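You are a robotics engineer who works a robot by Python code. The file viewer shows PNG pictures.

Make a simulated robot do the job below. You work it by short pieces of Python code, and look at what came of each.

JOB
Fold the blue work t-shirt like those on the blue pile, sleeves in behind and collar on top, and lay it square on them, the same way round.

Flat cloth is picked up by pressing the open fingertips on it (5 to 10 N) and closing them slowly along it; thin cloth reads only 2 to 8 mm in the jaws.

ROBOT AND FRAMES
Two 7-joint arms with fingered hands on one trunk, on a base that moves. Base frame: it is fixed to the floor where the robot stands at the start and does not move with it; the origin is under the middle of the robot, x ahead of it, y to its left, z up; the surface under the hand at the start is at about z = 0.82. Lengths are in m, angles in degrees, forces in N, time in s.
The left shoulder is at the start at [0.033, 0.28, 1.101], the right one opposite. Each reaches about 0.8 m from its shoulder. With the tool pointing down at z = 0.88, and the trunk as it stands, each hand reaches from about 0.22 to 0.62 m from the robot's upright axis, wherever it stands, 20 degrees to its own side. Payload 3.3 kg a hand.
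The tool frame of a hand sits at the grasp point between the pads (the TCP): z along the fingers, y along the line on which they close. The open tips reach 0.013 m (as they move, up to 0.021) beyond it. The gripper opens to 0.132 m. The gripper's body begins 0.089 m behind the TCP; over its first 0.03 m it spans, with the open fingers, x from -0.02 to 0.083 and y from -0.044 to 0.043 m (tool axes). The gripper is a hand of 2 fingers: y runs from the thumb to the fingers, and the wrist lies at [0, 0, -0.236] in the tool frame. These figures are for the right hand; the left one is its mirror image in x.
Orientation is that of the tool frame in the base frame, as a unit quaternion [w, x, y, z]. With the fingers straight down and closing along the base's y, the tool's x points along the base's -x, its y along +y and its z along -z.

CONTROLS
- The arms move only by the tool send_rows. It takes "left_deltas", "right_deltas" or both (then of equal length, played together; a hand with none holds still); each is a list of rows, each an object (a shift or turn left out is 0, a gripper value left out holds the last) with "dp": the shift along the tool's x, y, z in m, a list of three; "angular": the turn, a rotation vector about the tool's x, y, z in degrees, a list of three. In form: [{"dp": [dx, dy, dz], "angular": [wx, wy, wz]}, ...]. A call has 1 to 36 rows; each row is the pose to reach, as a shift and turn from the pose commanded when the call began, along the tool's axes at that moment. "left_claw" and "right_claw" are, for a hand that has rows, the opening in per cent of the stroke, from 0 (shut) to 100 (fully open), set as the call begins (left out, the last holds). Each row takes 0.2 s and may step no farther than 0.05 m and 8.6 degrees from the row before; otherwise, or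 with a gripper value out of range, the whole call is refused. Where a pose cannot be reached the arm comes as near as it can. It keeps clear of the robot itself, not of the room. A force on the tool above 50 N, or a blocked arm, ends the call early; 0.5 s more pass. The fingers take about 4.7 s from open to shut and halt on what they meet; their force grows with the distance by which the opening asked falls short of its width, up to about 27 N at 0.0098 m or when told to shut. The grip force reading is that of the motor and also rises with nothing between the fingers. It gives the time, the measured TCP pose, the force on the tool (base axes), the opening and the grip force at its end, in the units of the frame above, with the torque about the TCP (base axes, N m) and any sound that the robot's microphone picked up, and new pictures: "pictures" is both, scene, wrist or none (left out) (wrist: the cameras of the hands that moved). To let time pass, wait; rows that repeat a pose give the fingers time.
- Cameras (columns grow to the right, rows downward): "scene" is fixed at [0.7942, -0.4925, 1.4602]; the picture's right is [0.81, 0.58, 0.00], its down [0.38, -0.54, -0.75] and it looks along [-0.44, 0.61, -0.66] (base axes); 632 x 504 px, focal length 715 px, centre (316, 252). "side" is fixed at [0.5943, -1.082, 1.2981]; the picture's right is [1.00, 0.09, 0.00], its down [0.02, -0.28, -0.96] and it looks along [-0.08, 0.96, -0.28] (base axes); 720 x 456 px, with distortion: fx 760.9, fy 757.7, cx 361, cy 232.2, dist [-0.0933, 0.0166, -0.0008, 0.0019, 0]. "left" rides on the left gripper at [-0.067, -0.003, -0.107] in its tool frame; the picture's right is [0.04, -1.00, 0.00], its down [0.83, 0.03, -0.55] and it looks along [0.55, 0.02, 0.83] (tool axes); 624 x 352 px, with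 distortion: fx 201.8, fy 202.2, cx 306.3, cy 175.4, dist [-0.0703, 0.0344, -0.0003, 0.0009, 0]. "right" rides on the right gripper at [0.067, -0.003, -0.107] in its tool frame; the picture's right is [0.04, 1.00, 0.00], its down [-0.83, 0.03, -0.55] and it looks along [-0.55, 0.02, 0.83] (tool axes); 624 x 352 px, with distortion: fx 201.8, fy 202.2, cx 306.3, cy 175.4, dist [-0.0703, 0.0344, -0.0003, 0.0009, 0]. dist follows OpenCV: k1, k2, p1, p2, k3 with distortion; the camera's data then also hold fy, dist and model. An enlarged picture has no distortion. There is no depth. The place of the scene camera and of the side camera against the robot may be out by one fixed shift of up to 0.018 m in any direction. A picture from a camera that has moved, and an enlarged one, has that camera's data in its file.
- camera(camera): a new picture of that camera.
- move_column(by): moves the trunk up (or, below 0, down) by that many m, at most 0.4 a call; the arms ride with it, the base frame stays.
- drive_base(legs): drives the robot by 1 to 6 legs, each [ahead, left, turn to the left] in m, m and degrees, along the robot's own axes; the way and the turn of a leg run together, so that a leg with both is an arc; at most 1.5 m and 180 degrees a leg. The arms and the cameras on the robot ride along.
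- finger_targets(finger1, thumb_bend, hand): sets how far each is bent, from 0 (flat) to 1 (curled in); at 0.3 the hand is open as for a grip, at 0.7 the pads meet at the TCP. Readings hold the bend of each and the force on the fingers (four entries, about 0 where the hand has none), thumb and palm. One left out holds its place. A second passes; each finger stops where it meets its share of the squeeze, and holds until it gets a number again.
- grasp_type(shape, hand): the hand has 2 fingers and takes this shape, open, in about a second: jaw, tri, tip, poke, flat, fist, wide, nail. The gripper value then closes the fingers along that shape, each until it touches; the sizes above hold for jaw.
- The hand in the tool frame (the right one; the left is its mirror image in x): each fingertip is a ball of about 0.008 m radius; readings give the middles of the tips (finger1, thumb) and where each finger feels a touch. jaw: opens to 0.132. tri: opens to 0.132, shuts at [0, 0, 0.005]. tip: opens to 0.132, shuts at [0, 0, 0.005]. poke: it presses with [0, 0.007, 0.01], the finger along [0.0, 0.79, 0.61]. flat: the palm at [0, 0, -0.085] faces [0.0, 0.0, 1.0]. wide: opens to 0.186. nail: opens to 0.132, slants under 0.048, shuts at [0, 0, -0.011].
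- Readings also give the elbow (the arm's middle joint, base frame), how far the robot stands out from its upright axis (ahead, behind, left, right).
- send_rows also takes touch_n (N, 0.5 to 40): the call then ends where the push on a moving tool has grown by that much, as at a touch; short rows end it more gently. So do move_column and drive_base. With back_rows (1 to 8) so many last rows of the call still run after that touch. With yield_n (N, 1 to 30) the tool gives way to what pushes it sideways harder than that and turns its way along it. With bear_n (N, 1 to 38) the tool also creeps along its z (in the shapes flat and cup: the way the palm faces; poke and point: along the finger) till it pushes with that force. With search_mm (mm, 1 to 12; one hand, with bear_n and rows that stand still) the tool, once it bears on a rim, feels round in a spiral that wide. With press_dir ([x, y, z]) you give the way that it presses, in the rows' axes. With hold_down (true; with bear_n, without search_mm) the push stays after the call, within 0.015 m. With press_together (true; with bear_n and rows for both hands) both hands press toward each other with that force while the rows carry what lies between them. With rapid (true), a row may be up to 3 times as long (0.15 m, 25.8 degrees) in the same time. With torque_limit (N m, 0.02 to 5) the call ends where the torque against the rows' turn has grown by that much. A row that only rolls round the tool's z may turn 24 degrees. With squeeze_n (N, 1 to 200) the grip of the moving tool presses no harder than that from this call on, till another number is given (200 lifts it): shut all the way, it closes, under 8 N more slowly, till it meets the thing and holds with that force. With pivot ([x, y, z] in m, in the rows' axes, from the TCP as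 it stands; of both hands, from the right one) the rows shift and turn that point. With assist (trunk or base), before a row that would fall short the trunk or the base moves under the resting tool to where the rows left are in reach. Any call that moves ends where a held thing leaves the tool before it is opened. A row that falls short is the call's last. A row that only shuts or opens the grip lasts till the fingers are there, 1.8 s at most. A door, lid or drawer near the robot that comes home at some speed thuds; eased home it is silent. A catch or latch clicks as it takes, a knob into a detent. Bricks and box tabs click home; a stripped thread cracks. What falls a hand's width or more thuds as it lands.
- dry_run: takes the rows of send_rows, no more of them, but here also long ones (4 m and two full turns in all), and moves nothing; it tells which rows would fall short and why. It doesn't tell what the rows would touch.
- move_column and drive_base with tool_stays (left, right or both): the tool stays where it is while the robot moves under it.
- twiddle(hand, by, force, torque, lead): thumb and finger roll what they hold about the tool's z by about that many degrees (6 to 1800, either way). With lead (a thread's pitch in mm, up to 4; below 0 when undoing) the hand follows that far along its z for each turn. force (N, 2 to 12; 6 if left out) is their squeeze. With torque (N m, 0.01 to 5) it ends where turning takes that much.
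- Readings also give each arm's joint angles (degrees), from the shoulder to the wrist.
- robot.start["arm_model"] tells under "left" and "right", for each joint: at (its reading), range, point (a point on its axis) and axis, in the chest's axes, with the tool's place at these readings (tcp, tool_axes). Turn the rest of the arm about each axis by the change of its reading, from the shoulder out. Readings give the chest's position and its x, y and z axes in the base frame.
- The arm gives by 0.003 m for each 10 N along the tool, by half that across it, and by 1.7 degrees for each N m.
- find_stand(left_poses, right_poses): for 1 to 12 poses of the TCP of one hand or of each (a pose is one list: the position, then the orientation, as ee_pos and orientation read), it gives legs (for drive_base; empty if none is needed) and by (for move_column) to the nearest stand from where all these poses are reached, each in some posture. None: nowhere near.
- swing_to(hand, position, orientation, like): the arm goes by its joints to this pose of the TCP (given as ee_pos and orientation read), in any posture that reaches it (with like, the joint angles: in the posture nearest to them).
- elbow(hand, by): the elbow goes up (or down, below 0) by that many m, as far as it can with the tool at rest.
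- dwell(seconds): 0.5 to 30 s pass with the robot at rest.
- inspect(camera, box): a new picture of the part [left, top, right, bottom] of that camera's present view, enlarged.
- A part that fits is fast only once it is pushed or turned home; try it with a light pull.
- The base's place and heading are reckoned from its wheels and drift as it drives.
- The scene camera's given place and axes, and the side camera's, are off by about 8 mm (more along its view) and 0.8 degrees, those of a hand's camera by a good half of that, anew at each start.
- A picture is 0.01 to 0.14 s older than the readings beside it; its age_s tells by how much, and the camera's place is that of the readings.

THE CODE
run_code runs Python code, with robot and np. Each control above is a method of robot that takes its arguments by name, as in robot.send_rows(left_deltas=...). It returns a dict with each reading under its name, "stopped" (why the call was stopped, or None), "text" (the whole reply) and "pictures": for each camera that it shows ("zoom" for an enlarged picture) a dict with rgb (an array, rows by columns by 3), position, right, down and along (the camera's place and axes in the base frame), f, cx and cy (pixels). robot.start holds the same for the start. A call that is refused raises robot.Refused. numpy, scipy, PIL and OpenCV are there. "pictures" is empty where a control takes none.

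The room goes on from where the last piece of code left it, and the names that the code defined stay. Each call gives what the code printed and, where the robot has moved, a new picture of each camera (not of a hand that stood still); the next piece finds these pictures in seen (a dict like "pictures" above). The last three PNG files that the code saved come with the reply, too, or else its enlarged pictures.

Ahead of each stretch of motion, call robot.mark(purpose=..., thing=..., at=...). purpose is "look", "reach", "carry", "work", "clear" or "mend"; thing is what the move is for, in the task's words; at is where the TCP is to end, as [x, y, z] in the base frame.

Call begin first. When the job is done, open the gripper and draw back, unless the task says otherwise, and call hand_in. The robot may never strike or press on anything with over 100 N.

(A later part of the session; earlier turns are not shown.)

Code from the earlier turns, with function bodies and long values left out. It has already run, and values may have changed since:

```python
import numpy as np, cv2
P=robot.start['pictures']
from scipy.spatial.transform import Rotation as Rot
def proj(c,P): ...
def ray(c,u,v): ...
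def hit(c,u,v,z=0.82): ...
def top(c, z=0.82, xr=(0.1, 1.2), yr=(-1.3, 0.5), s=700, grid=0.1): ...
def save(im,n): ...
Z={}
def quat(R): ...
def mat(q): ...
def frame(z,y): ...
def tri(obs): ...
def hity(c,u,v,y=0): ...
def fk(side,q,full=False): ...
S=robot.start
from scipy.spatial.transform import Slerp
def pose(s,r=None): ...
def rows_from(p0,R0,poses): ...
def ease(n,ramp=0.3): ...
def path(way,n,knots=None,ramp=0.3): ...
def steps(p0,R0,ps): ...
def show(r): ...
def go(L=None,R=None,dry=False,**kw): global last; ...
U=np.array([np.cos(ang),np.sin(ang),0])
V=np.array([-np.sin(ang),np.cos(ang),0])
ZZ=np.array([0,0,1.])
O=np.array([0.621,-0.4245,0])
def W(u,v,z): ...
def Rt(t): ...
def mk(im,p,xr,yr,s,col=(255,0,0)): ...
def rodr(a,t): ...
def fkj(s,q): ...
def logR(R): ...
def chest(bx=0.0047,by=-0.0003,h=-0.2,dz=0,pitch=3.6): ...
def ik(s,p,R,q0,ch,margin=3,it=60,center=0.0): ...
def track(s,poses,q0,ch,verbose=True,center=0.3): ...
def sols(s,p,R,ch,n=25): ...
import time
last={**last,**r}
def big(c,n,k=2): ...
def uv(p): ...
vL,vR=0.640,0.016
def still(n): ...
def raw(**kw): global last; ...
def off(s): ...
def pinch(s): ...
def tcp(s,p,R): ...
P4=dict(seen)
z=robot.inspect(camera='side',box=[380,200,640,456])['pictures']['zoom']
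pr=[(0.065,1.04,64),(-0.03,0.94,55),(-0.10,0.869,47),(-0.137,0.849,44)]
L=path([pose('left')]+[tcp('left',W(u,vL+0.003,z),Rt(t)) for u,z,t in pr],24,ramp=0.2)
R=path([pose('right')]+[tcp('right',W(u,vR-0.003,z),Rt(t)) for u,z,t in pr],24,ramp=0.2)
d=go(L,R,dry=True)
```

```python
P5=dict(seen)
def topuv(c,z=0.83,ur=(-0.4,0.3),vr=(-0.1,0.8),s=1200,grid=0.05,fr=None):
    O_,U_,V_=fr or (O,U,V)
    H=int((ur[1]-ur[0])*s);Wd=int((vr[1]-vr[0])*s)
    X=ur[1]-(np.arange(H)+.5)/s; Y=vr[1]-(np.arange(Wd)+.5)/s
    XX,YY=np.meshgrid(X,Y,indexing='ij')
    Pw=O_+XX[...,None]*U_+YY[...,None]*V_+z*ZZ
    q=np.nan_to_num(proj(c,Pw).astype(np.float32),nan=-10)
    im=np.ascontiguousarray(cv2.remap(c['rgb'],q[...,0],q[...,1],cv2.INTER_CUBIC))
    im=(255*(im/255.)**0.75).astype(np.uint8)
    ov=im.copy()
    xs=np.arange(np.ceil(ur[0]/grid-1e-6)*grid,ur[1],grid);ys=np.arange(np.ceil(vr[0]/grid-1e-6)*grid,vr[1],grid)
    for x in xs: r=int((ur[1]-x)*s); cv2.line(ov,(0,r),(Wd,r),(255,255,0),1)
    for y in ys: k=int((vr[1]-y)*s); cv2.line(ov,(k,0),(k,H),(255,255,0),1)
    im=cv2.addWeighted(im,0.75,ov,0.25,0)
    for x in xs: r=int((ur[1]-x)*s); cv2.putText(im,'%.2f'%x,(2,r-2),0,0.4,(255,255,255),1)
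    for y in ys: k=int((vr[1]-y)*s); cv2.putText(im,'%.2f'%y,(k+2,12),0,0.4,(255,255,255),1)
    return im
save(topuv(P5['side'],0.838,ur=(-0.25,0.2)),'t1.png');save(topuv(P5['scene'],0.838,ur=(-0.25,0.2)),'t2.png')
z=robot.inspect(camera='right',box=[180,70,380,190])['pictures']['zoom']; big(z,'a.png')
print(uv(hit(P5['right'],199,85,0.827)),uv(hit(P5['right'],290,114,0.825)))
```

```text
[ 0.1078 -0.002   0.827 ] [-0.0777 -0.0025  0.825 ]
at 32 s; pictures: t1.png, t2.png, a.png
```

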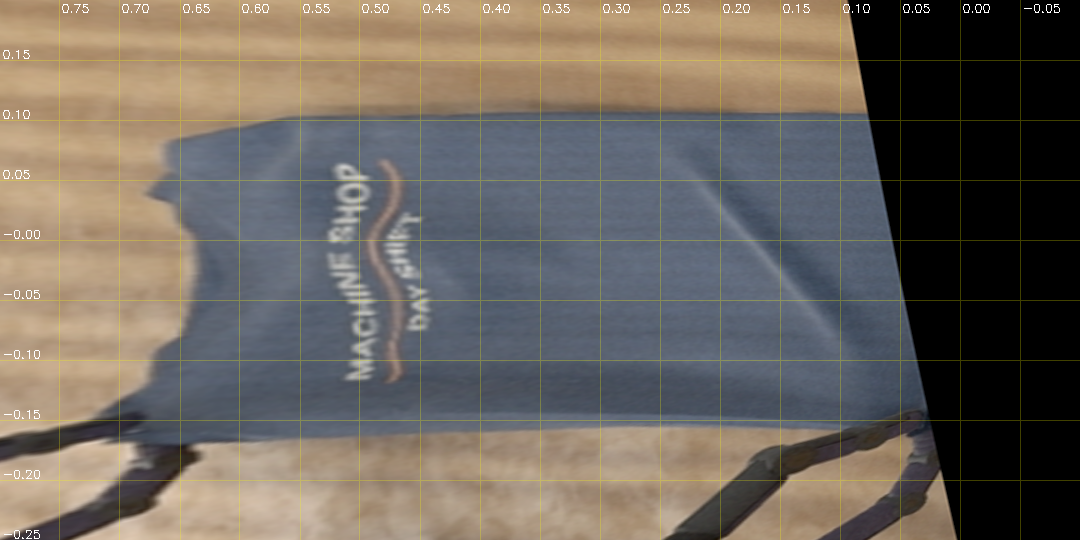

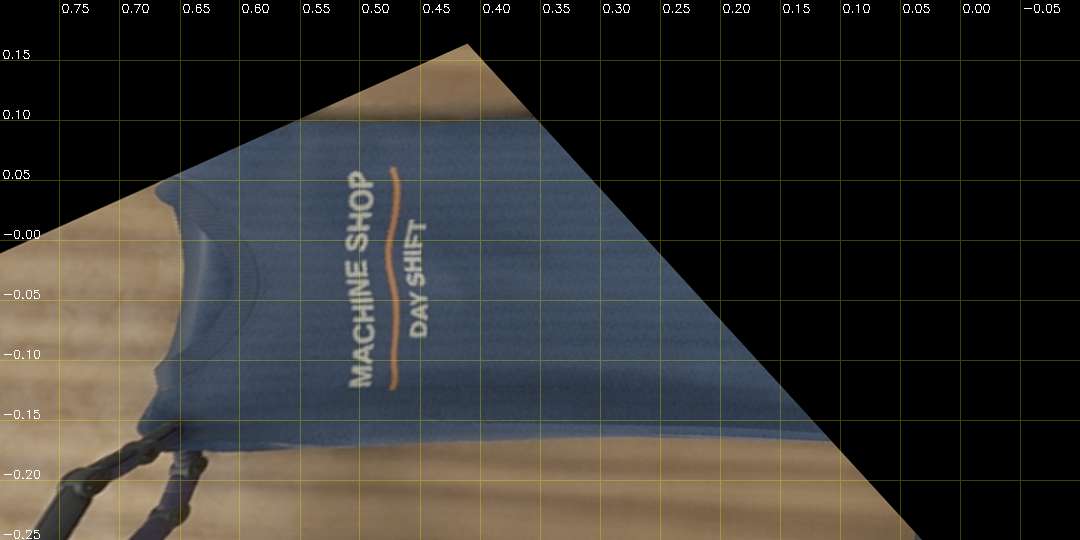

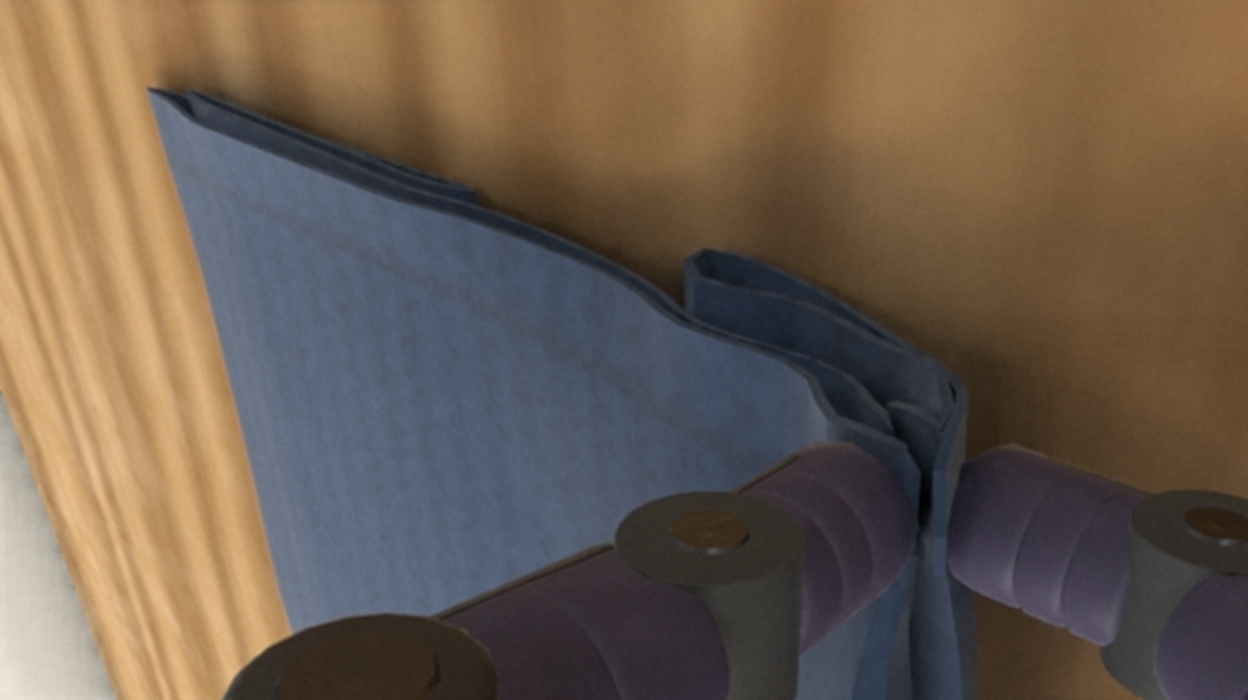

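```python
robot.mark(purpose='work',thing='blue work t-shirt',at=W(-0.153,vL,0.85).round(3).tolist())
L=path([pose('left'),tcp('left',W(-0.153,vL+0.003,0.847),Rt(44))],4)
R=path([pose('right'),tcp('right',W(-0.155,vR-0.003,0.845),Rt(44))],4)
r=go(L,R)
z=robot.inspect(camera='right',box=[180,70,380,190])['pictures']['zoom']; big(z,'a.png')
c=robot.camera(camera='side')['pictures']['side']
save(topuv(c,0.838,ur=(-0.25,0.2)),'t1.png')
# base outline
for zb in (0.2,0.25,0.3):
    print(zb,[np.round(hit(Z['c2'],a/2,b/2,zb),3).tolist() for a,b in [(443,180),(805,170),(480,113),(490,425)]],np.round(hit(P['right'],360,32,zb),3),np.round(hit(P['right'],294,5,zb),3),np.round(hit(P['right'],426,2,zb),3))
```

```text
t 33.5 stopped None
left [0.5441, 0.2332, 0.8513] z [ 0.69 -0.08 -0.72] F [0.2, -1.1, 0.0] w 0.0035 g 27.3 tips [[0.0001, 0.011, 0.0045], [0.0009, -0.0071, 0.0054]] q [114.4, 54.2, -122.0, 129.3, -54.1, -41.3, -24.5]
right [0.4769, -0.3938, 0.8568] z [ 0.69 -0.09 -0.72] F [2.2, 1.5, -0.9] w 0.0108 g 26.5 tips [[0.0001, 0.0232, 0.0027], [0.0003, 0.0059, 0.0021]] q [116.6, 53.4, -123.6, 127.1, -52.8, -38.7, -25.6]
base [0.0324, -0.0225, -7.1] chest [0.0503, -0.0228, 1.1016] [0.9907, -0.121, -0.0631]
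0.2 [[0.17, 0.252, 0.2], [0.163, -0.24, 0.2], [0.249, 0.192, 0.2], [-0.213, 0.23, 0.2]] [0.239 0.011 0.2  ] [ 0.166 -0.252  0.2  ] [0.137 0.24  0.2  ]
0.25 [[0.179, 0.242, 0.25], [0.172, -0.225, 0.25], [0.254, 0.185, 0.25], [-0.186, 0.222, 0.25]] [ 0.242 -0.     0.25 ] [ 0.172 -0.25   0.25 ] [0.145 0.217 0.25 ]
0.3 [[0.188, 0.233, 0.3], [0.181, -0.21, 0.3], [0.259, 0.179, 0.3], [-0.158, 0.213, 0.3]] [ 0.244 -0.011  0.3  ] [ 0.179 -0.247  0.3  ] [0.153 0.194 0.3  ]
at 34 s; pictures: scene, right, left, side, a.png, t1.png
```

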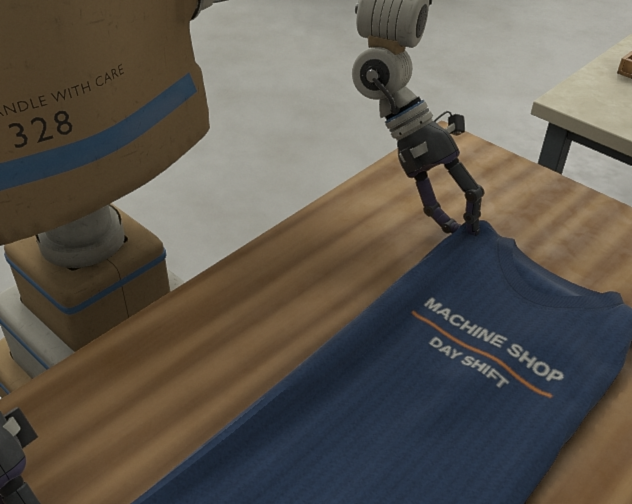

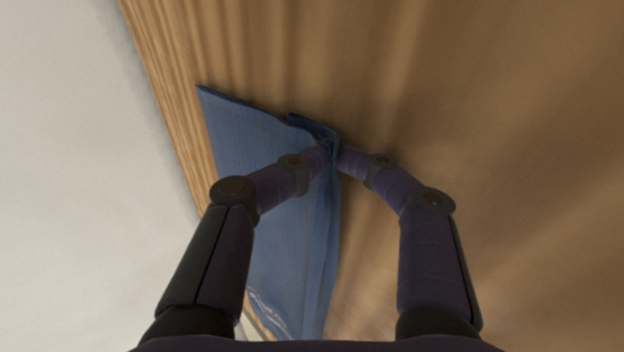

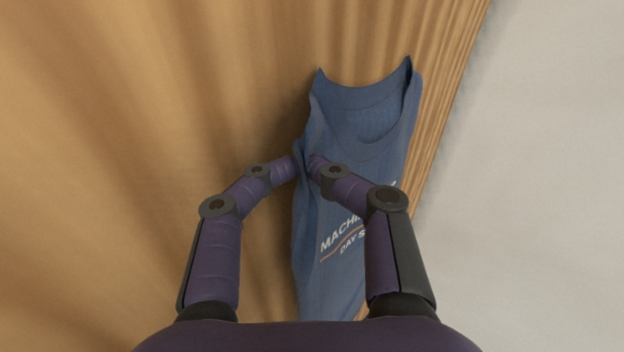

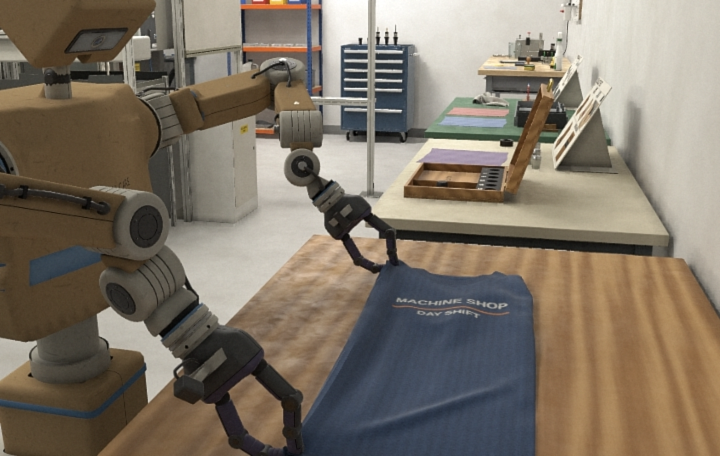

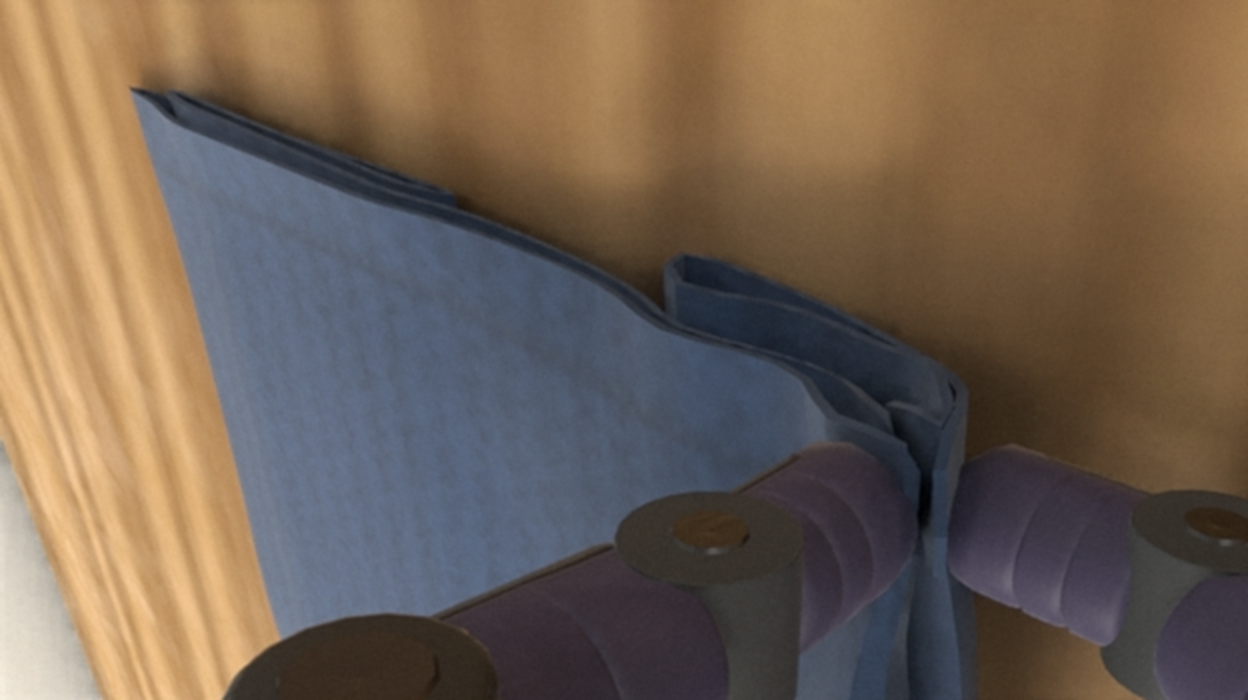

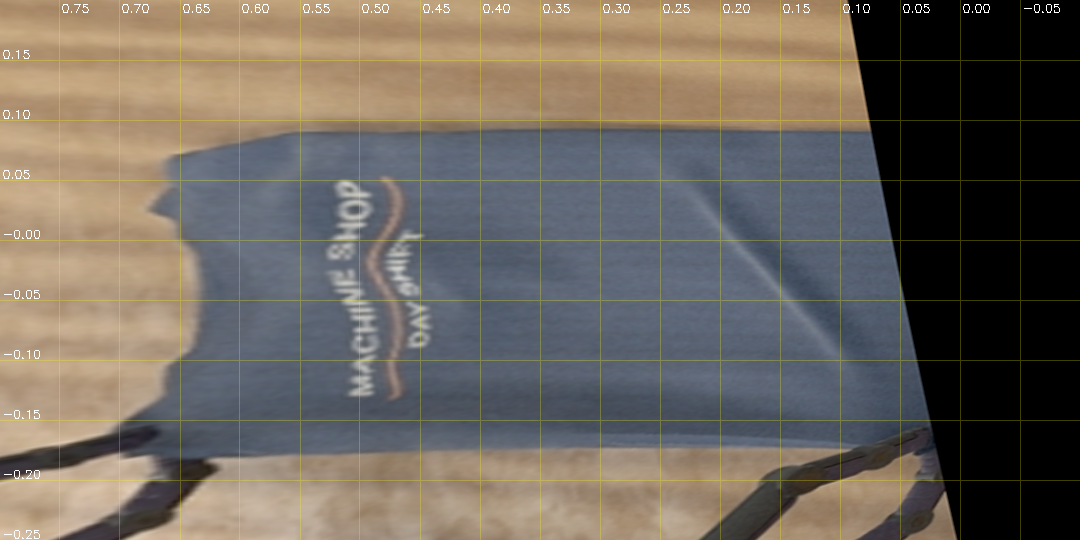

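```python
ch=chest(0.0324+0.003,-0.0225,-7.1)
for s,v in (('left',vL),('right',vR)):
    track(s,[tcp(s,W(u,v,0.847),Rt(t)) for u,t in [(-0.2,40),(-0.24,35),(-0.27,31)]],last[s+'_joint angles'],ch)
def Rc(lean=0,tilt=0):
    R=frame(-ZZ,V)
    return rodr(V,-np.radians(lean))@R
print(uv(np.array([0.0324,-0.0225,0])))
for ub,vb in [(-0.60,0.50),(-0.59,0.52)]:
    b=W(ub,vb,0);ch=chest(b[0],b[1],-7)
    for s,u,ln in (('left',-0.055,10),('right',-0.265,0)):
        track(s,[(W(u,0.635,z),Rc(ln)) for z in (0.95,0.835)],S[s+'_joint angles'],ch)
```

```text
left [0.5  0.24 0.85] [ 110   56 -111  138  -71  -38  -12] 0.000 0.0 elbow [0.31 0.46 1.14]
left [0.46 0.24 0.85] [ 132   49 -138  141  -56  -30   -9] 0.010 1.5 elbow [0.3  0.44 1.21]
left [0.43 0.24 0.85] [ 139   47 -144  141  -52  -21   -9] 0.020 3.4 elbow [0.29 0.43 1.23]
right [ 0.43 -0.39  0.86] [ 109   56 -108  135  -70  -36  -16] 0.000 0.0 elbow [ 0.18 -0.55  1.14]
right [ 0.4  -0.38  0.86] [ 119   55 -117  141  -71  -30   -8] 0.001 0.2 elbow [ 0.18 -0.55  1.17]
right [ 0.37 -0.38  0.86] [ 139   46 -144  141  -52  -22   -9] 0.011 1.9 elbow [ 0.17 -0.52  1.24]
[-0.6326  0.3284  0.    ]
left [0.64 0.21 0.95] [ 125   -8 -136   49  -64   47 -121] 0.000 0.0 elbow [0.4  0.33 1.23]
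left [0.64 0.21 0.84] [ 109   -3 -123   52  -66   24 -122] 0.000 0.0 elbow [0.43 0.35 1.16]
right [0.43 0.24 0.95] [ 131  -20 -102   74  -63   39  104] 0.041 8.7 elbow [ 0.31 -0.04  1.26]
right [0.43 0.24 0.84] [ 110  -20 -102   76  -68   18   99] 0.046 8.4 elbow [ 0.35 -0.04  1.17]
left [0.64 0.21 0.95] [ 126   -9 -134   51  -65   46 -118] 0.000 0.0 elbow [0.4  0.34 1.23]
left [0.64 0.21 0.84] [ 109   -4 -122   54  -67   23 -118] 0.000 0.0 elbow [0.44 0.36 1.16]
right [0.43 0.24 0.95] [ 134  -20 -104   77  -61   41  106] 0.026 7.3 elbow [ 0.31 -0.02  1.27]
right [0.43 0.24 0.84] [102 -20 -91  74 -81   8  95] 0.029 7.6 elbow [ 0.37 -0.03  1.14]
at 34 s; pictures: none, as the robot has not moved
```

```python
def base_clear(ub,vb,hrel):
    h=np.radians(hrel);pts=[]
    for a in np.linspace(-0.24,0.245,9):
        for b in np.linspace(-0.24,0.24,9):
            if abs(a)>0.2 and abs(b)>0.2: a2,b2=a*0.93,b*0.93
            else:a2,b2=a,b
            pts.append((ub+a2*np.cos(h)-b2*np.sin(h),vb+a2*np.sin(h)+b2*np.cos(h)))
    pts=np.array(pts);return pts[:,0].max()+0.38
t0=time.time()
for drag in (0,0.06):
  for ub in (-0.62,-0.59,-0.56):
    for vb in (0.56,0.62,0.68,0.74):
      for hrel in (0,-12,-24):
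        b=W(ub,vb,0);ch=chest(b[0],b[1],-7+hrel);res=[]
        for s,u in (('left',0.05-drag),('right',-0.15-drag)):
            ok=None
            for ln in (0,10,20,30):
                q,ep,er,el=ik(s,W(u,0.635,0.835),Rc(ln),S[s+'_joint angles'],ch,margin=6,it=40)
                if ep<0.001 and q[3]>30: ok=ln;break
            res.append(ok)
        if None not in res: print(drag,ub,vb,hrel,res,'under',round(base_clear(ub,vb,hrel),3))
print(time.time()-t0)
```

```text
0 -0.59 0.74 -24 [30, 30] under 0.089
0 -0.56 0.68 -12 [30, 20] under 0.097
0 -0.56 0.74 -24 [20, 20] under 0.119
0.06 -0.62 0.68 -12 [30, 20] under 0.037
0.06 -0.62 0.74 -24 [20, 20] under 0.059
0.06 -0.59 0.62 0 [30, 0] under 0.035
0.06 -0.59 0.68 -12 [30, 10] under 0.067
0.06 -0.59 0.74 -24 [20, 20] under 0.089
0.06 -0.56 0.62 0 [30, 0] under 0.065
0.06 -0.56 0.68 -12 [20, 0] under 0.097
0.06 -0.56 0.74 -24 [10, 10] under 0.119
3.357715129852295
at 34 s; pictures: none, as the robot has not moved
```

```python
def rz(a): return rodr(ZZ,np.radians(a))
phi=10
pl=W(-0.28,0.60,0.847); pr_=pl-0.630*(rz(phi)@V)+np.array([0,0,-0.002])
ch=chest(0.0324+0.003,-0.0225,-7.1)
for t in (30,24,18):
    track('left',[tcp('left',pl,rz(phi)@Rt(t))],last['left_joint angles'],ch)
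    track('right',[tcp('right',pr_,rz(phi)@Rt(t))],last['right_joint angles'],ch)
U2=rz(phi)@U;V2=rz(phi)@V
for ub in (-0.64,-0.62,-0.60):
    for vb in (0.48,0.52,0.56,0.60):
      for hrel in (0,-6,-12):
        b=W(ub,vb,0);ch=chest(b[0],b[1],-7+hrel);res=[]
        for s,u in (('left',0.20),('right',0.0)):
            ok=None
            for ln in (0,10,20):
                p=pl+u*U2;p[2]=0.835
                q,ep,er,el=ik(s,p,rz(phi)@Rc(ln),S[s+'_joint angles'],ch,margin=6,it=40)
                if ep<0.001 and q[3]>30: ok=ln;break
            res.append(ok)
        if None not in res: print(ub,vb,hrel,res,'under',round(base_clear(ub,vb,hrel),3))
```

```text
left [0.41 0.21 0.85] [ 139   18 -144  141  -49  -18   26] 0.022 4.1 elbow [0.32 0.3  1.29]
right [ 0.46 -0.42  0.85] [ 107   62 -102  115  -65  -14  -50] 0.000 0.0 elbow [ 0.16 -0.57  1.13]
left [0.41 0.21 0.85] [ 141   22 -144  141  -48  -13   21] 0.010 1.9 elbow [0.31 0.32 1.29]
right [ 0.46 -0.42  0.85] [ 111   57 -106  109  -68   -7  -49] 0.000 0.0 elbow [ 0.18 -0.55  1.15]
left [0.42 0.21 0.85] [ 126   38 -119  140  -72   -6   18] 0.000 0.0 elbow [0.33 0.38 1.22]
right [ 0.46 -0.42  0.85] [ 114   51 -110  101  -69    0  -50] 0.000 0.0 elbow [ 0.2  -0.54  1.16]
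-0.64 0.56 0 [20, 10] under -0.015
-0.64 0.6 -6 [20, 10] under 0.002
-0.62 0.56 0 [10, 10] under 0.005
-0.62 0.6 -6 [10, 10] under 0.022
-0.6 0.56 0 [10, 10] under 0.025
-0.6 0.6 0 [20, 0] under 0.025
-0.6 0.6 -6 [0, 0] under 0.042
at 34 s; pictures: none, as the robot has not moved
```

```python
pl=W(-0.275,0.60,0.846); pr_=pl-0.630*(rz(phi)@V)+np.array([0,0,-0.002])
robot.mark(purpose='work',thing='blue work t-shirt',at=pl.round(3).tolist())
def slide(s,p1,R1,n):
    p0=pinch(s);R0=pose(s)[1];sl=Slerp([0,1],Rot.from_matrix([R0,R1]))
    return [tcp(s,p0+(p1-p0)*e,sl(min(1,e**0.8)).as_matrix()) for e in np.clip(ease(n),0,1)]
L=slide('left',pl,rz(phi)@Rt(18),13);R=slide('right',pr_,rz(phi)@Rt(38),13)
print(steps(*pose('left'),L),steps(*pose('right'),R))
d=go(L,R,dry=True)
if 'every row' in d['text']: r=go(L,R)
```

```text
(np.float64(0.013548637019789842), np.float64(3.046502066091463)) (np.float64(0.0035422005909893795), np.float64(1.283204421709903))
every row is in reach
left fingertips at the last pose, as now bent (base frame): [[0.412, 0.204, 0.844], [0.43, 0.205, 0.849]]
right fingertips at the last pose, as now bent (base frame): [[0.449, -0.425, 0.839], [0.462, -0.424, 0.851]]
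t 37.5 stopped None
left [0.4209, 0.2045, 0.8513] z [ 0.31  0.02 -0.95] F [0.4, -0.9, -0.2] w 0.0035 g 26.7 tips [[-0.0001, 0.0112, 0.0048], [-0.0008, -0.0065, 0.0038]] q [123.4, 38.2, -116.2, 138.9, -73.7, -7.0, 17.2]
right [0.4653, -0.424, 0.8551] z [ 0.62  0.04 -0.79] F [0.8, 1.2, -1.1] w 0.0108 g 26.4 tips [[0.0001, 0.0232, 0.0027], [0.0003, 0.0059, 0.0021]] q [115.9, 66.5, -119.3, 121.8, -48.7, -22.3, -52.4]
base [0.0324, -0.0225, -7.1] chest [0.0499, -0.0234, 1.1029] [0.9907, -0.1209, -0.0623]
at 38 s; pictures: scene, right, left, side
```

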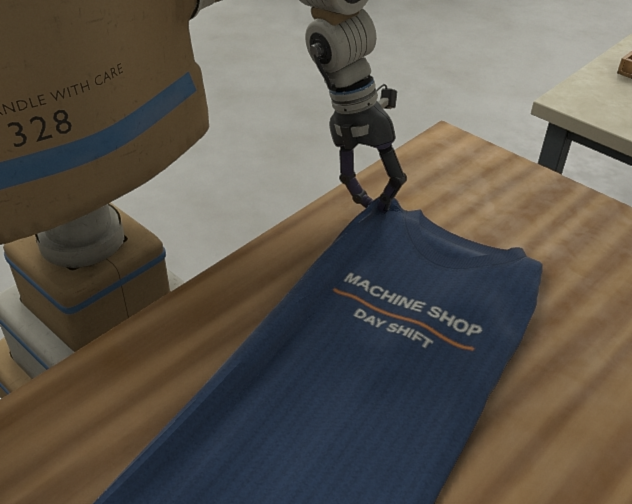

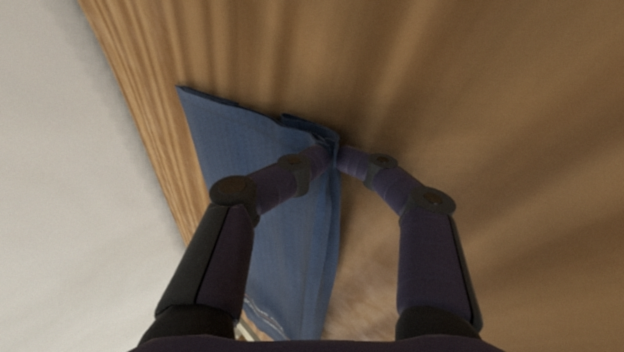

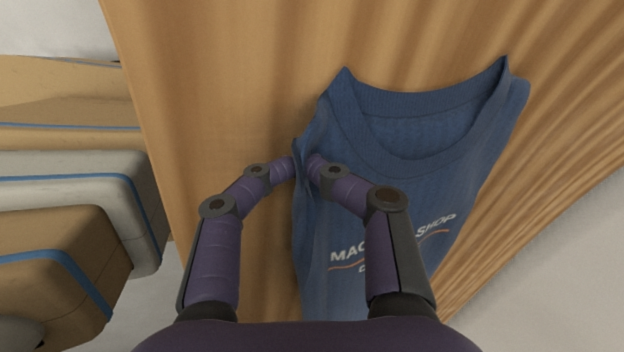

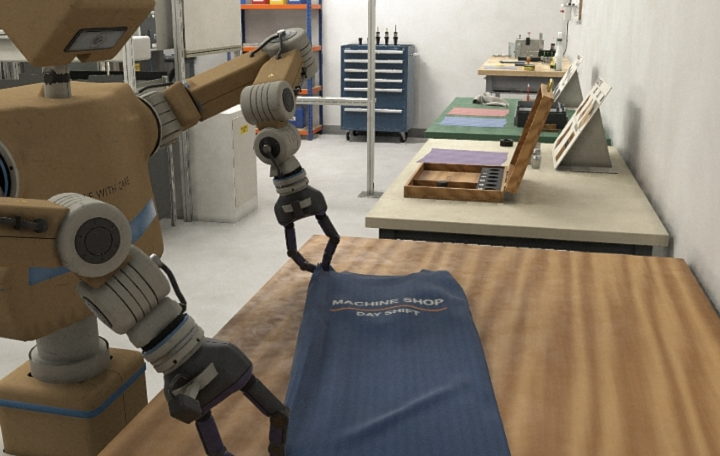

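```python
robot.mark(purpose='clear',thing='blue work t-shirt',at=(pl+np.array([0,0,0.06])).round(3).tolist())
pL,RL=pose('left');pR,RR=pose('right')
L=[(pL+e*np.array([-0.004,0,0.055]),RL) for e in (0,0,0.01,0.03,0.08,0.2,0.45,0.75,1)]
R=[(pR+e*np.array([-0.03,0,0.055]),RR) for e in (0,0,0.01,0.03,0.08,0.2,0.45,0.75,1)]
gL=(W(-0.09,0.40,0.97),rz(phi)@Rc(10));gR=(W(-0.285,0.36,0.97),rz(phi)@Rc(10))
L+=path([L[-1],(W(-0.2,0.55,0.96),rz(phi-35)@Rt(8)),gL],17,knots=[0,0.4,1],ramp=0.15)
R+=path([R[-1],(W(-0.22,0.10,0.96),rz(phi-32)@Rt(18)),gR],17,knots=[0,0.38,1],ramp=0.15)
print(steps(*pose('left'),L),steps(*pose('right'),R))
d=go(L,R,dry=True)
if 'every row' in d['text']: r=go(L,R,left_claw=32,right_claw=32)
```

```text
(np.float64(0.023286121023206974), np.float64(6.338334133304612)) (np.float64(0.03156166273030964), np.float64(6.847435590970778))
left hand would fall short: row 24, 25, 26 (row 24: the arm would meet the robot's body; short by 0.011 m and 3.0 degrees; the last pose is in reach with the trunk moved by 0.05 m; with assist the robot looks for a place from which the rows are in reach)
left fingertips at the last pose, as now bent (base frame): [[0.58, -0.005, 0.966], [0.581, -0.023, 0.967]]
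right fingertips at the last pose, as now bent (base frame): [[0.381, -0.01, 0.967], [0.382, -0.028, 0.968]]
at 38 s; pictures: scene, side
```

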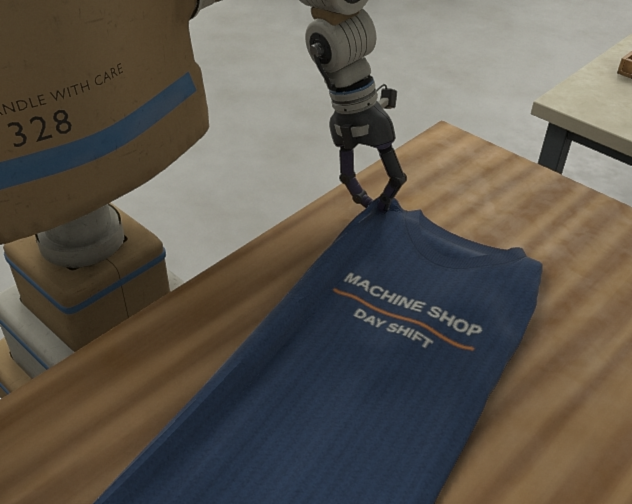

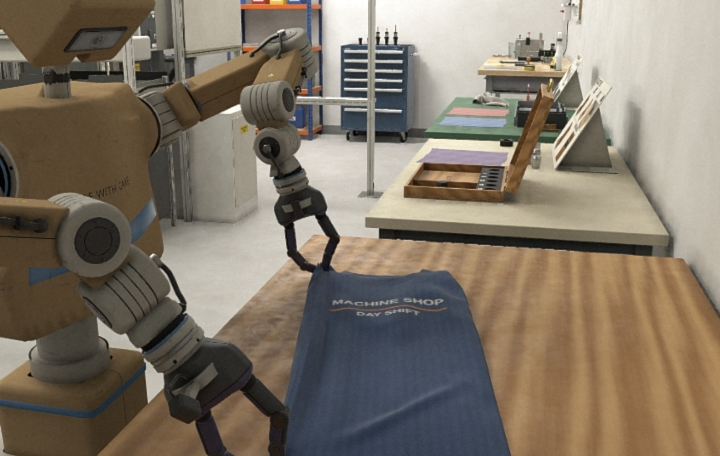

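```python
def dryq(L,R):
    a={}
    if L: a['left_deltas']=rows_from(*pose('left'),L)
    if R: a['right_deltas']=rows_from(*pose('right'),R)
    t=robot.dry_run(**a)['text']
    return ' | '.join(x[:170] for x in t.split('\n') if 'fingertips' not in x)
up=lambda s:(pose(s)[0]+np.array([0,0,0.06]),pose(s)[1])
for dv in (0.20,0.232):
  for lnL,lnR in ((10,10),(0,10),(20,10),(10,0),(10,20)):
    pa=pl+0.205*U2-dv*V-0.012*U;pb=pl+0.0*U2-dv*V-0.012*U
    Lq=[up('left')]+[(np.r_[pa[:2],z],rz(phi)@Rc(lnL)) for z in (0.92,0.835)]
    Rq=[up('right')]+[(np.r_[pb[:2],z],rz(phi)@Rc(lnR)) for z in (0.92,0.835)]
    print(dv,lnL,lnR,dryq(Lq,Rq))
print(dryq([up('left'),gL],None))
```

```text
0.2 10 10 right hand would fall short: row 2, 3 (row 2: the arm would meet the robot's body; short by 0.07 m and 15.0 degrees; no clear posture reaches the last pose from here; it 
0.2 0 10 left hand would fall short: row 2, 3 (row 2: joint 3 at its end (1 is at the shoulder); short by 0.022 m and 8.0 degrees; another posture of the arm reaches the last pose | right hand would fall short: row 2, 3 (row 2: the arm would meet the robot's body; short by 0.07 m and 15.0 degrees; no clear posture reaches the last pose from here; it 
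0.2 20 10 right hand would fall short: row 2, 3 (row 2: the arm would meet the robot's body; short by 0.07 m and 15.0 degrees; no clear posture reaches the last pose from here; it 
0.2 10 0 right hand would fall short: row 2, 3 (row 2: the arm would meet the robot's body; short by 0.085 m and 19.0 degrees; no clear posture reaches the last pose from here; it
0.2 10 20 right hand would fall short: row 2, 3 (row 2: the arm would meet the robot's body; short by 0.06 m and 12.0 degrees; no clear posture reaches the last pose from here; it 
0.232 10 10 left hand would fall short: row 2, 3 (row 2: the arm would meet the robot's body; short by 0.016 m and 5.0 degrees; the last pose is in reach with the trunk moved by -0.1 | right hand would fall short: row 2, 3 (row 2: the arm would meet the robot's body; short by 0.025 m and 6.0 degrees; the last pose is in reach with the trunk moved by -0.
0.232 0 10 left hand would fall short: row 2, 3 (row 2: joint 3 at its end (1 is at the shoulder); short by 0.033 m and 11.0 degrees; no clear posture reaches the last pose from her | right hand would fall short: row 2, 3 (row 2: the arm would meet the robot's body; short by 0.025 m and 6.0 degrees; the last pose is in reach with the trunk moved by -0.
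0.232 20 10 right hand would fall short: row 2, 3 (row 2: the arm would meet the robot's body; short by 0.025 m and 6.0 degrees; the last pose is in reach with the trunk moved by -0.
0.232 10 0 left hand would fall short: row 2, 3 (row 2: the arm would meet the robot's body; short by 0.016 m and 5.0 degrees; the last pose is in reach with the trunk moved by -0.1 | right hand would fall short: row 2, 3 (row 2: the arm would meet the robot's body; short by 0.045 m and 11.0 degrees; the last pose is in reach with the trunk moved by -0
0.232 10 20 left hand would fall short: row 2, 3 (row 2: the arm would meet the robot's body; short by 0.016 m and 5.0 degrees; the last pose is in reach with the trunk moved by -0.1 | right hand would fall short: row 2, 3 (row 2: the arm would meet the robot's body; short by 0.023 m and 5.0 degrees; the last pose is in reach with the trunk moved by -0.
left hand would fall short: row 2 (row 2: the arm would meet the robot's body; short by 0.025 m and 8.0 degrees; the last pose is in reach with the trunk moved by 0.05 m;
at 42 s; pictures: scene, side
```

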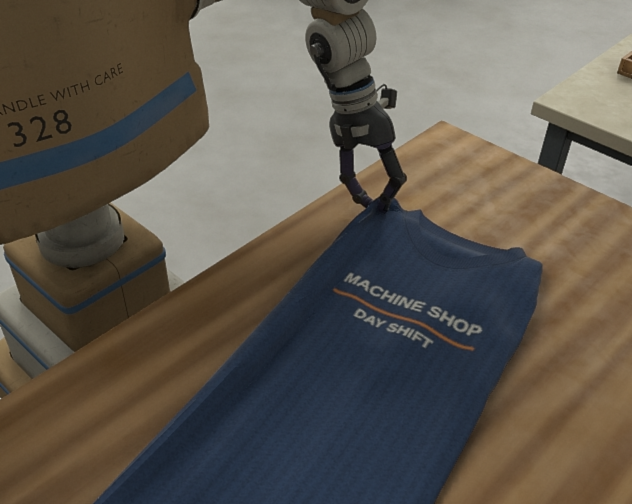

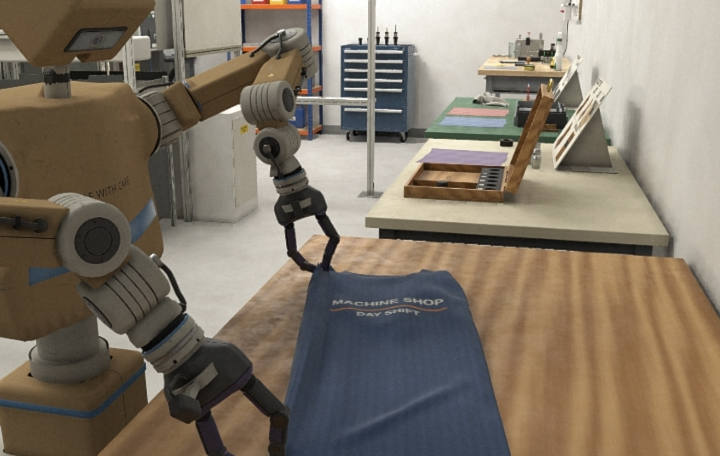

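```python
B=np.array([0.0324,-0.0225,0]);Fw=rz(-7.1)@np.array([1.,0,0]);Lf=rz(-7.1)@np.array([0,1.,0])
def rel(f,l,z): return B+f*Fw+l*Lf+z*ZZ
for al in (10,20,30):
  for f,l in ((0.37,0.0),(0.37,-0.02),(0.40,0.0),(0.40,-0.02),(0.34,0.02)):
    out=[]
    for lnL,lnR in ((20,10),(30,20)):
        pb=rel(f,l,0);pa=pb+0.205*(rz(al)@Fw)
        Lq=[up('left')]+[(np.r_[pa[:2],z],rz(al)@Rc(lnL)) for z in (0.92,0.835)]
        Rq=[up('right')]+[(np.r_[pb[:2],z],rz(al)@Rc(lnR)) for z in (0.92,0.835)]
        t=dryq(Lq,Rq)
        import re
        out.append('ok' if 'every' in t else str(re.findall(r'(left|right) hand.*?short by ([\d.]+)',t)))
    print(al,f,l,out)
```

```text
10 0.37 0.0 ["[('left', '0.044')]", "[('left', '0.034')]"]
10 0.37 -0.02 ["[('left', '0.061')]", "[('left', '0.057')]"]
10 0.4 0.0 ["[('left', '0.061')]", "[('left', '0.048')]"]
10 0.4 -0.02 ["[('left', '0.078')]", "[('left', '0.07')]"]
10 0.34 0.02 ["[('left', '0.012')]", 'ok']
20 0.37 0.0 ["[('left', '0.025')]", "[('left', '0.025')]"]
20 0.37 -0.02 ["[('left', '0.043')]", "[('left', '0.048')]"]
20 0.4 0.0 ["[('left', '0.044')]", "[('left', '0.039')]"]
20 0.4 -0.02 ["[('left', '0.061')]", "[('left', '0.059')]"]
20 0.34 0.02 ['ok', 'ok']
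30 0.37 0.0 ["[('left', '0.012')]", "[('left', '0.017')]"]
30 0.37 -0.02 ["[('left', '0.026')]", "[('left', '0.037')]"]
30 0.4 0.0 ["[('left', '0.028')]", "[('left', '0.028')]"]
30 0.4 -0.02 ["[('left', '0.042')]", "[('left', '0.049')]"]
30 0.34 0.02 ['ok', 'ok']
at 47 s; pictures: scene, side
```

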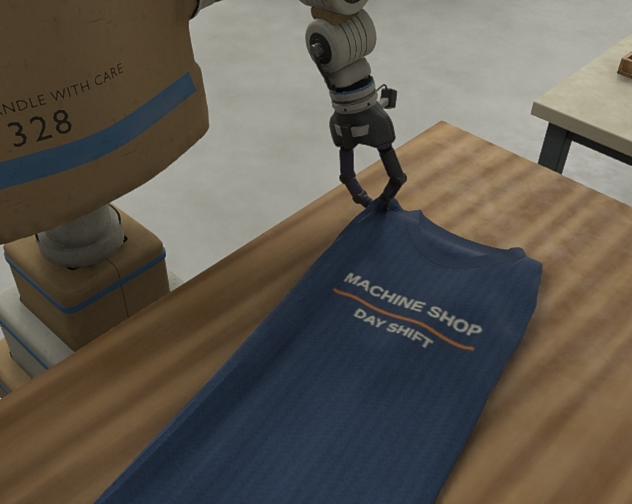

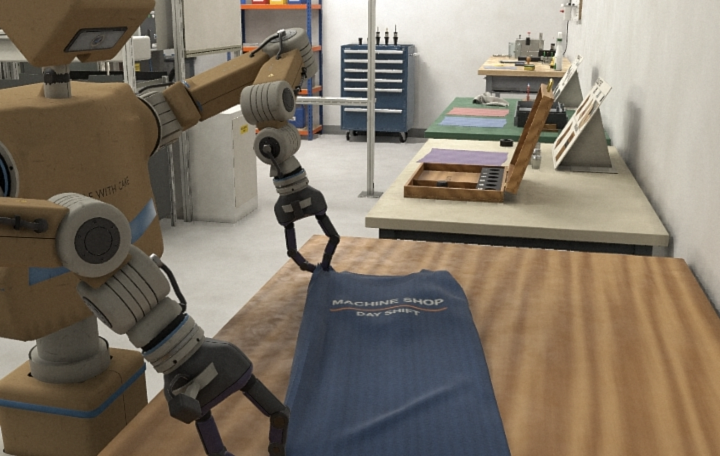

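```python
for al in (10,16):
  for f,l in ((0.345,0.02),(0.345,0.035),(0.345,0.05),(0.36,0.035)):
    out=[]
    for lnL,lnR in ((15,10),(22,15),(28,20)):
        pb=rel(f,l,0);pa=pb+0.205*(rz(al)@Fw)
        Lq=[up('left')]+[(np.r_[pa[:2],z],rz(al-15)@Rc(lnL)) for z in (0.92,0.835)]
        Rq=[up('right')]+[(np.r_[pb[:2],z],rz(al+15)@Rc(lnR)) for z in (0.92,0.835)]
        t=dryq(Lq,Rq)
        out.append('ok' if 'every' in t else str(re.findall(r'(left|right) hand.*?short by ([\d.]+)',t)))
    print(al,f,l,out)
```

```text
10 0.345 0.02 ['ok', 'ok', 'ok']
10 0.345 0.035 ['ok', 'ok', 'ok']
10 0.345 0.05 ["[('right', '0.017')]", 'ok', 'ok']
10 0.36 0.035 ['ok', 'ok', 'ok']
16 0.345 0.02 ['ok', 'ok', 'ok']
16 0.345 0.035 ['ok', 'ok', 'ok']
16 0.345 0.05 ['ok', 'ok', 'ok']
16 0.36 0.035 ['ok', 'ok', 'ok']
at 50 s; pictures: scene, side
```

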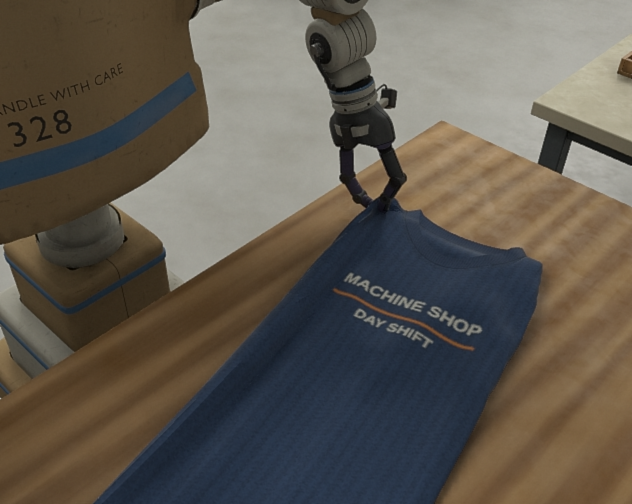

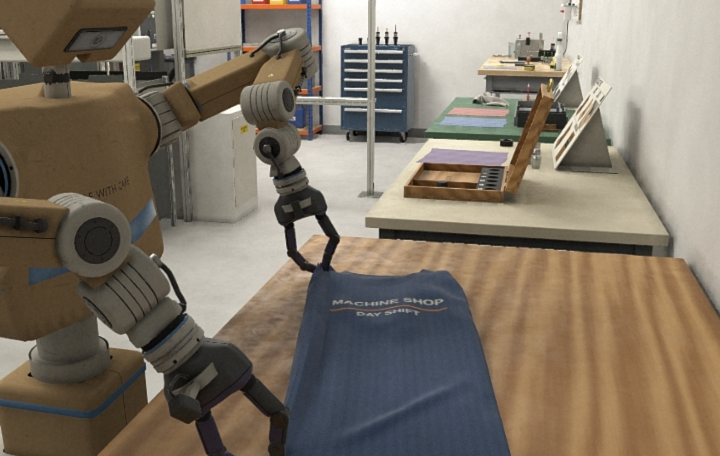

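```python
robot.mark(purpose='clear',thing='blue work t-shirt',at=(pl+np.array([0,0,0.06])).round(3).tolist())
pL,RL=pose('left');pR,RR=pose('right')
L=[(pL+e*np.array([-0.004,0,0.055]),RL) for e in (0,0,0.01,0.03,0.08,0.2,0.45,0.75,1)]
R=[(pR+e*np.array([-0.03,0,0.055]),RR) for e in (0,0,0.01,0.03,0.08,0.2,0.45,0.75,1)]
pb=rel(0.35,0.025,0.93);pa=pb+0.205*(rz(10)@Fw)+0.01*Lf
gL=(pa,rz(-5)@Rc(17));gR=(pb,rz(25)@Rc(11))
L+=path([L[-1],(W(-0.2,0.55,0.935),rz(phi-42)@Rt(12)),gL],17,knots=[0,0.4,1],ramp=0.15)
R+=path([R[-1],(W(-0.22,0.10,0.94),rz(phi-28)@Rt(22)),gR],17,knots=[0,0.38,1],ramp=0.15)
print(steps(*pose('left'),L),steps(*pose('right'),R))
d=go(L,R,dry=True)
if 'every row' in d['text']: r=go(L,R,left_claw=32,right_claw=32)
```

```text
(np.float64(0.024423154126695684), np.float64(7.319008997117038)) (np.float64(0.030423492365995675), np.float64(5.872411182100594))
every row is in reach
left fingertips at the last pose, as now bent (base frame): [[0.593, -0.01, 0.926], [0.589, -0.027, 0.927]]
right fingertips at the last pose, as now bent (base frame): [[0.377, -0.019, 0.927], [0.382, -0.036, 0.928]]
t 56.7 stopped None
left [0.5895, -0.0202, 0.931] z [ 0.29 -0.06 -0.96] F [0.1, -0.1, 0.1] w 0.0437 g 0.0 tips [[-0.0003, 0.029, 0.0051], [-0.0008, -0.03, 0.0051]] q [124.2, -10.9, -128.5, 56.6, -59.3, 33.3, -112.4]
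right [0.3837, -0.0406, 0.9296] z [ 0.18  0.05 -0.98] F [0.1, 0.0, -0.4] w 0.0437 g 0.1 tips [[-0.0005, 0.0288, 0.0046], [-0.0004, -0.0298, 0.0039]] q [130.2, -9.6, -100.7, 95.3, -67.6, 23.2, 83.6]
base [0.0324, -0.0225, -7.1] chest [0.0509, -0.0227, 1.1013] [0.9906, -0.121, -0.0638]
at 57 s; pictures: scene, right, left, side
```

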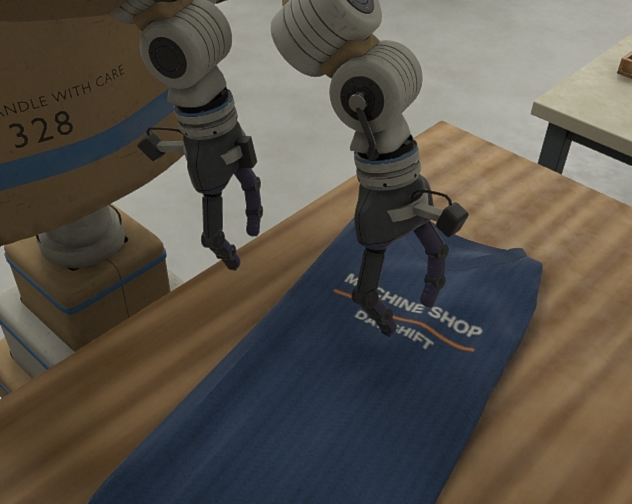

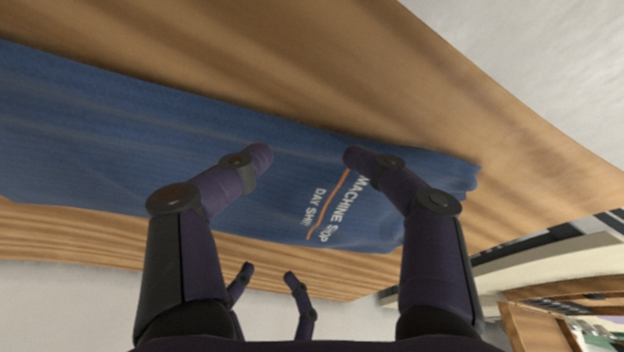

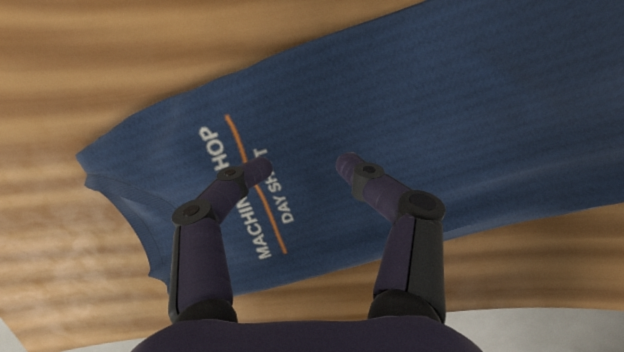

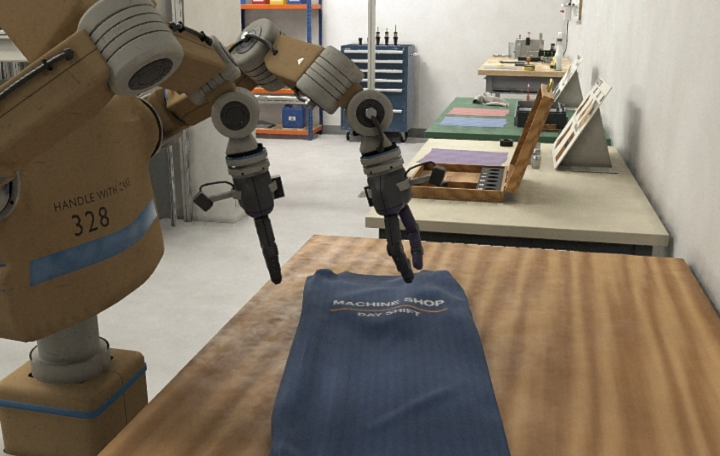

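```python
P6=dict(seen)
FS=(np.array([pl[0],pl[1],0]),U2,V2)
kw=dict(ur=(-0.12,0.35),vr=(-0.7,0.12),s=1400,fr=FS)
save(topuv(P6['left'],0.83,**kw),'t1.png');save(topuv(P6['side'],0.836,**kw),'t2.png')
z=robot.inspect(camera='side',box=[280,250,480,340])['pictures']['zoom']; big(z,'a.png');Z['s6']=z
```

```text
at 57 s; pictures: t1.png, t2.png, a.png
```

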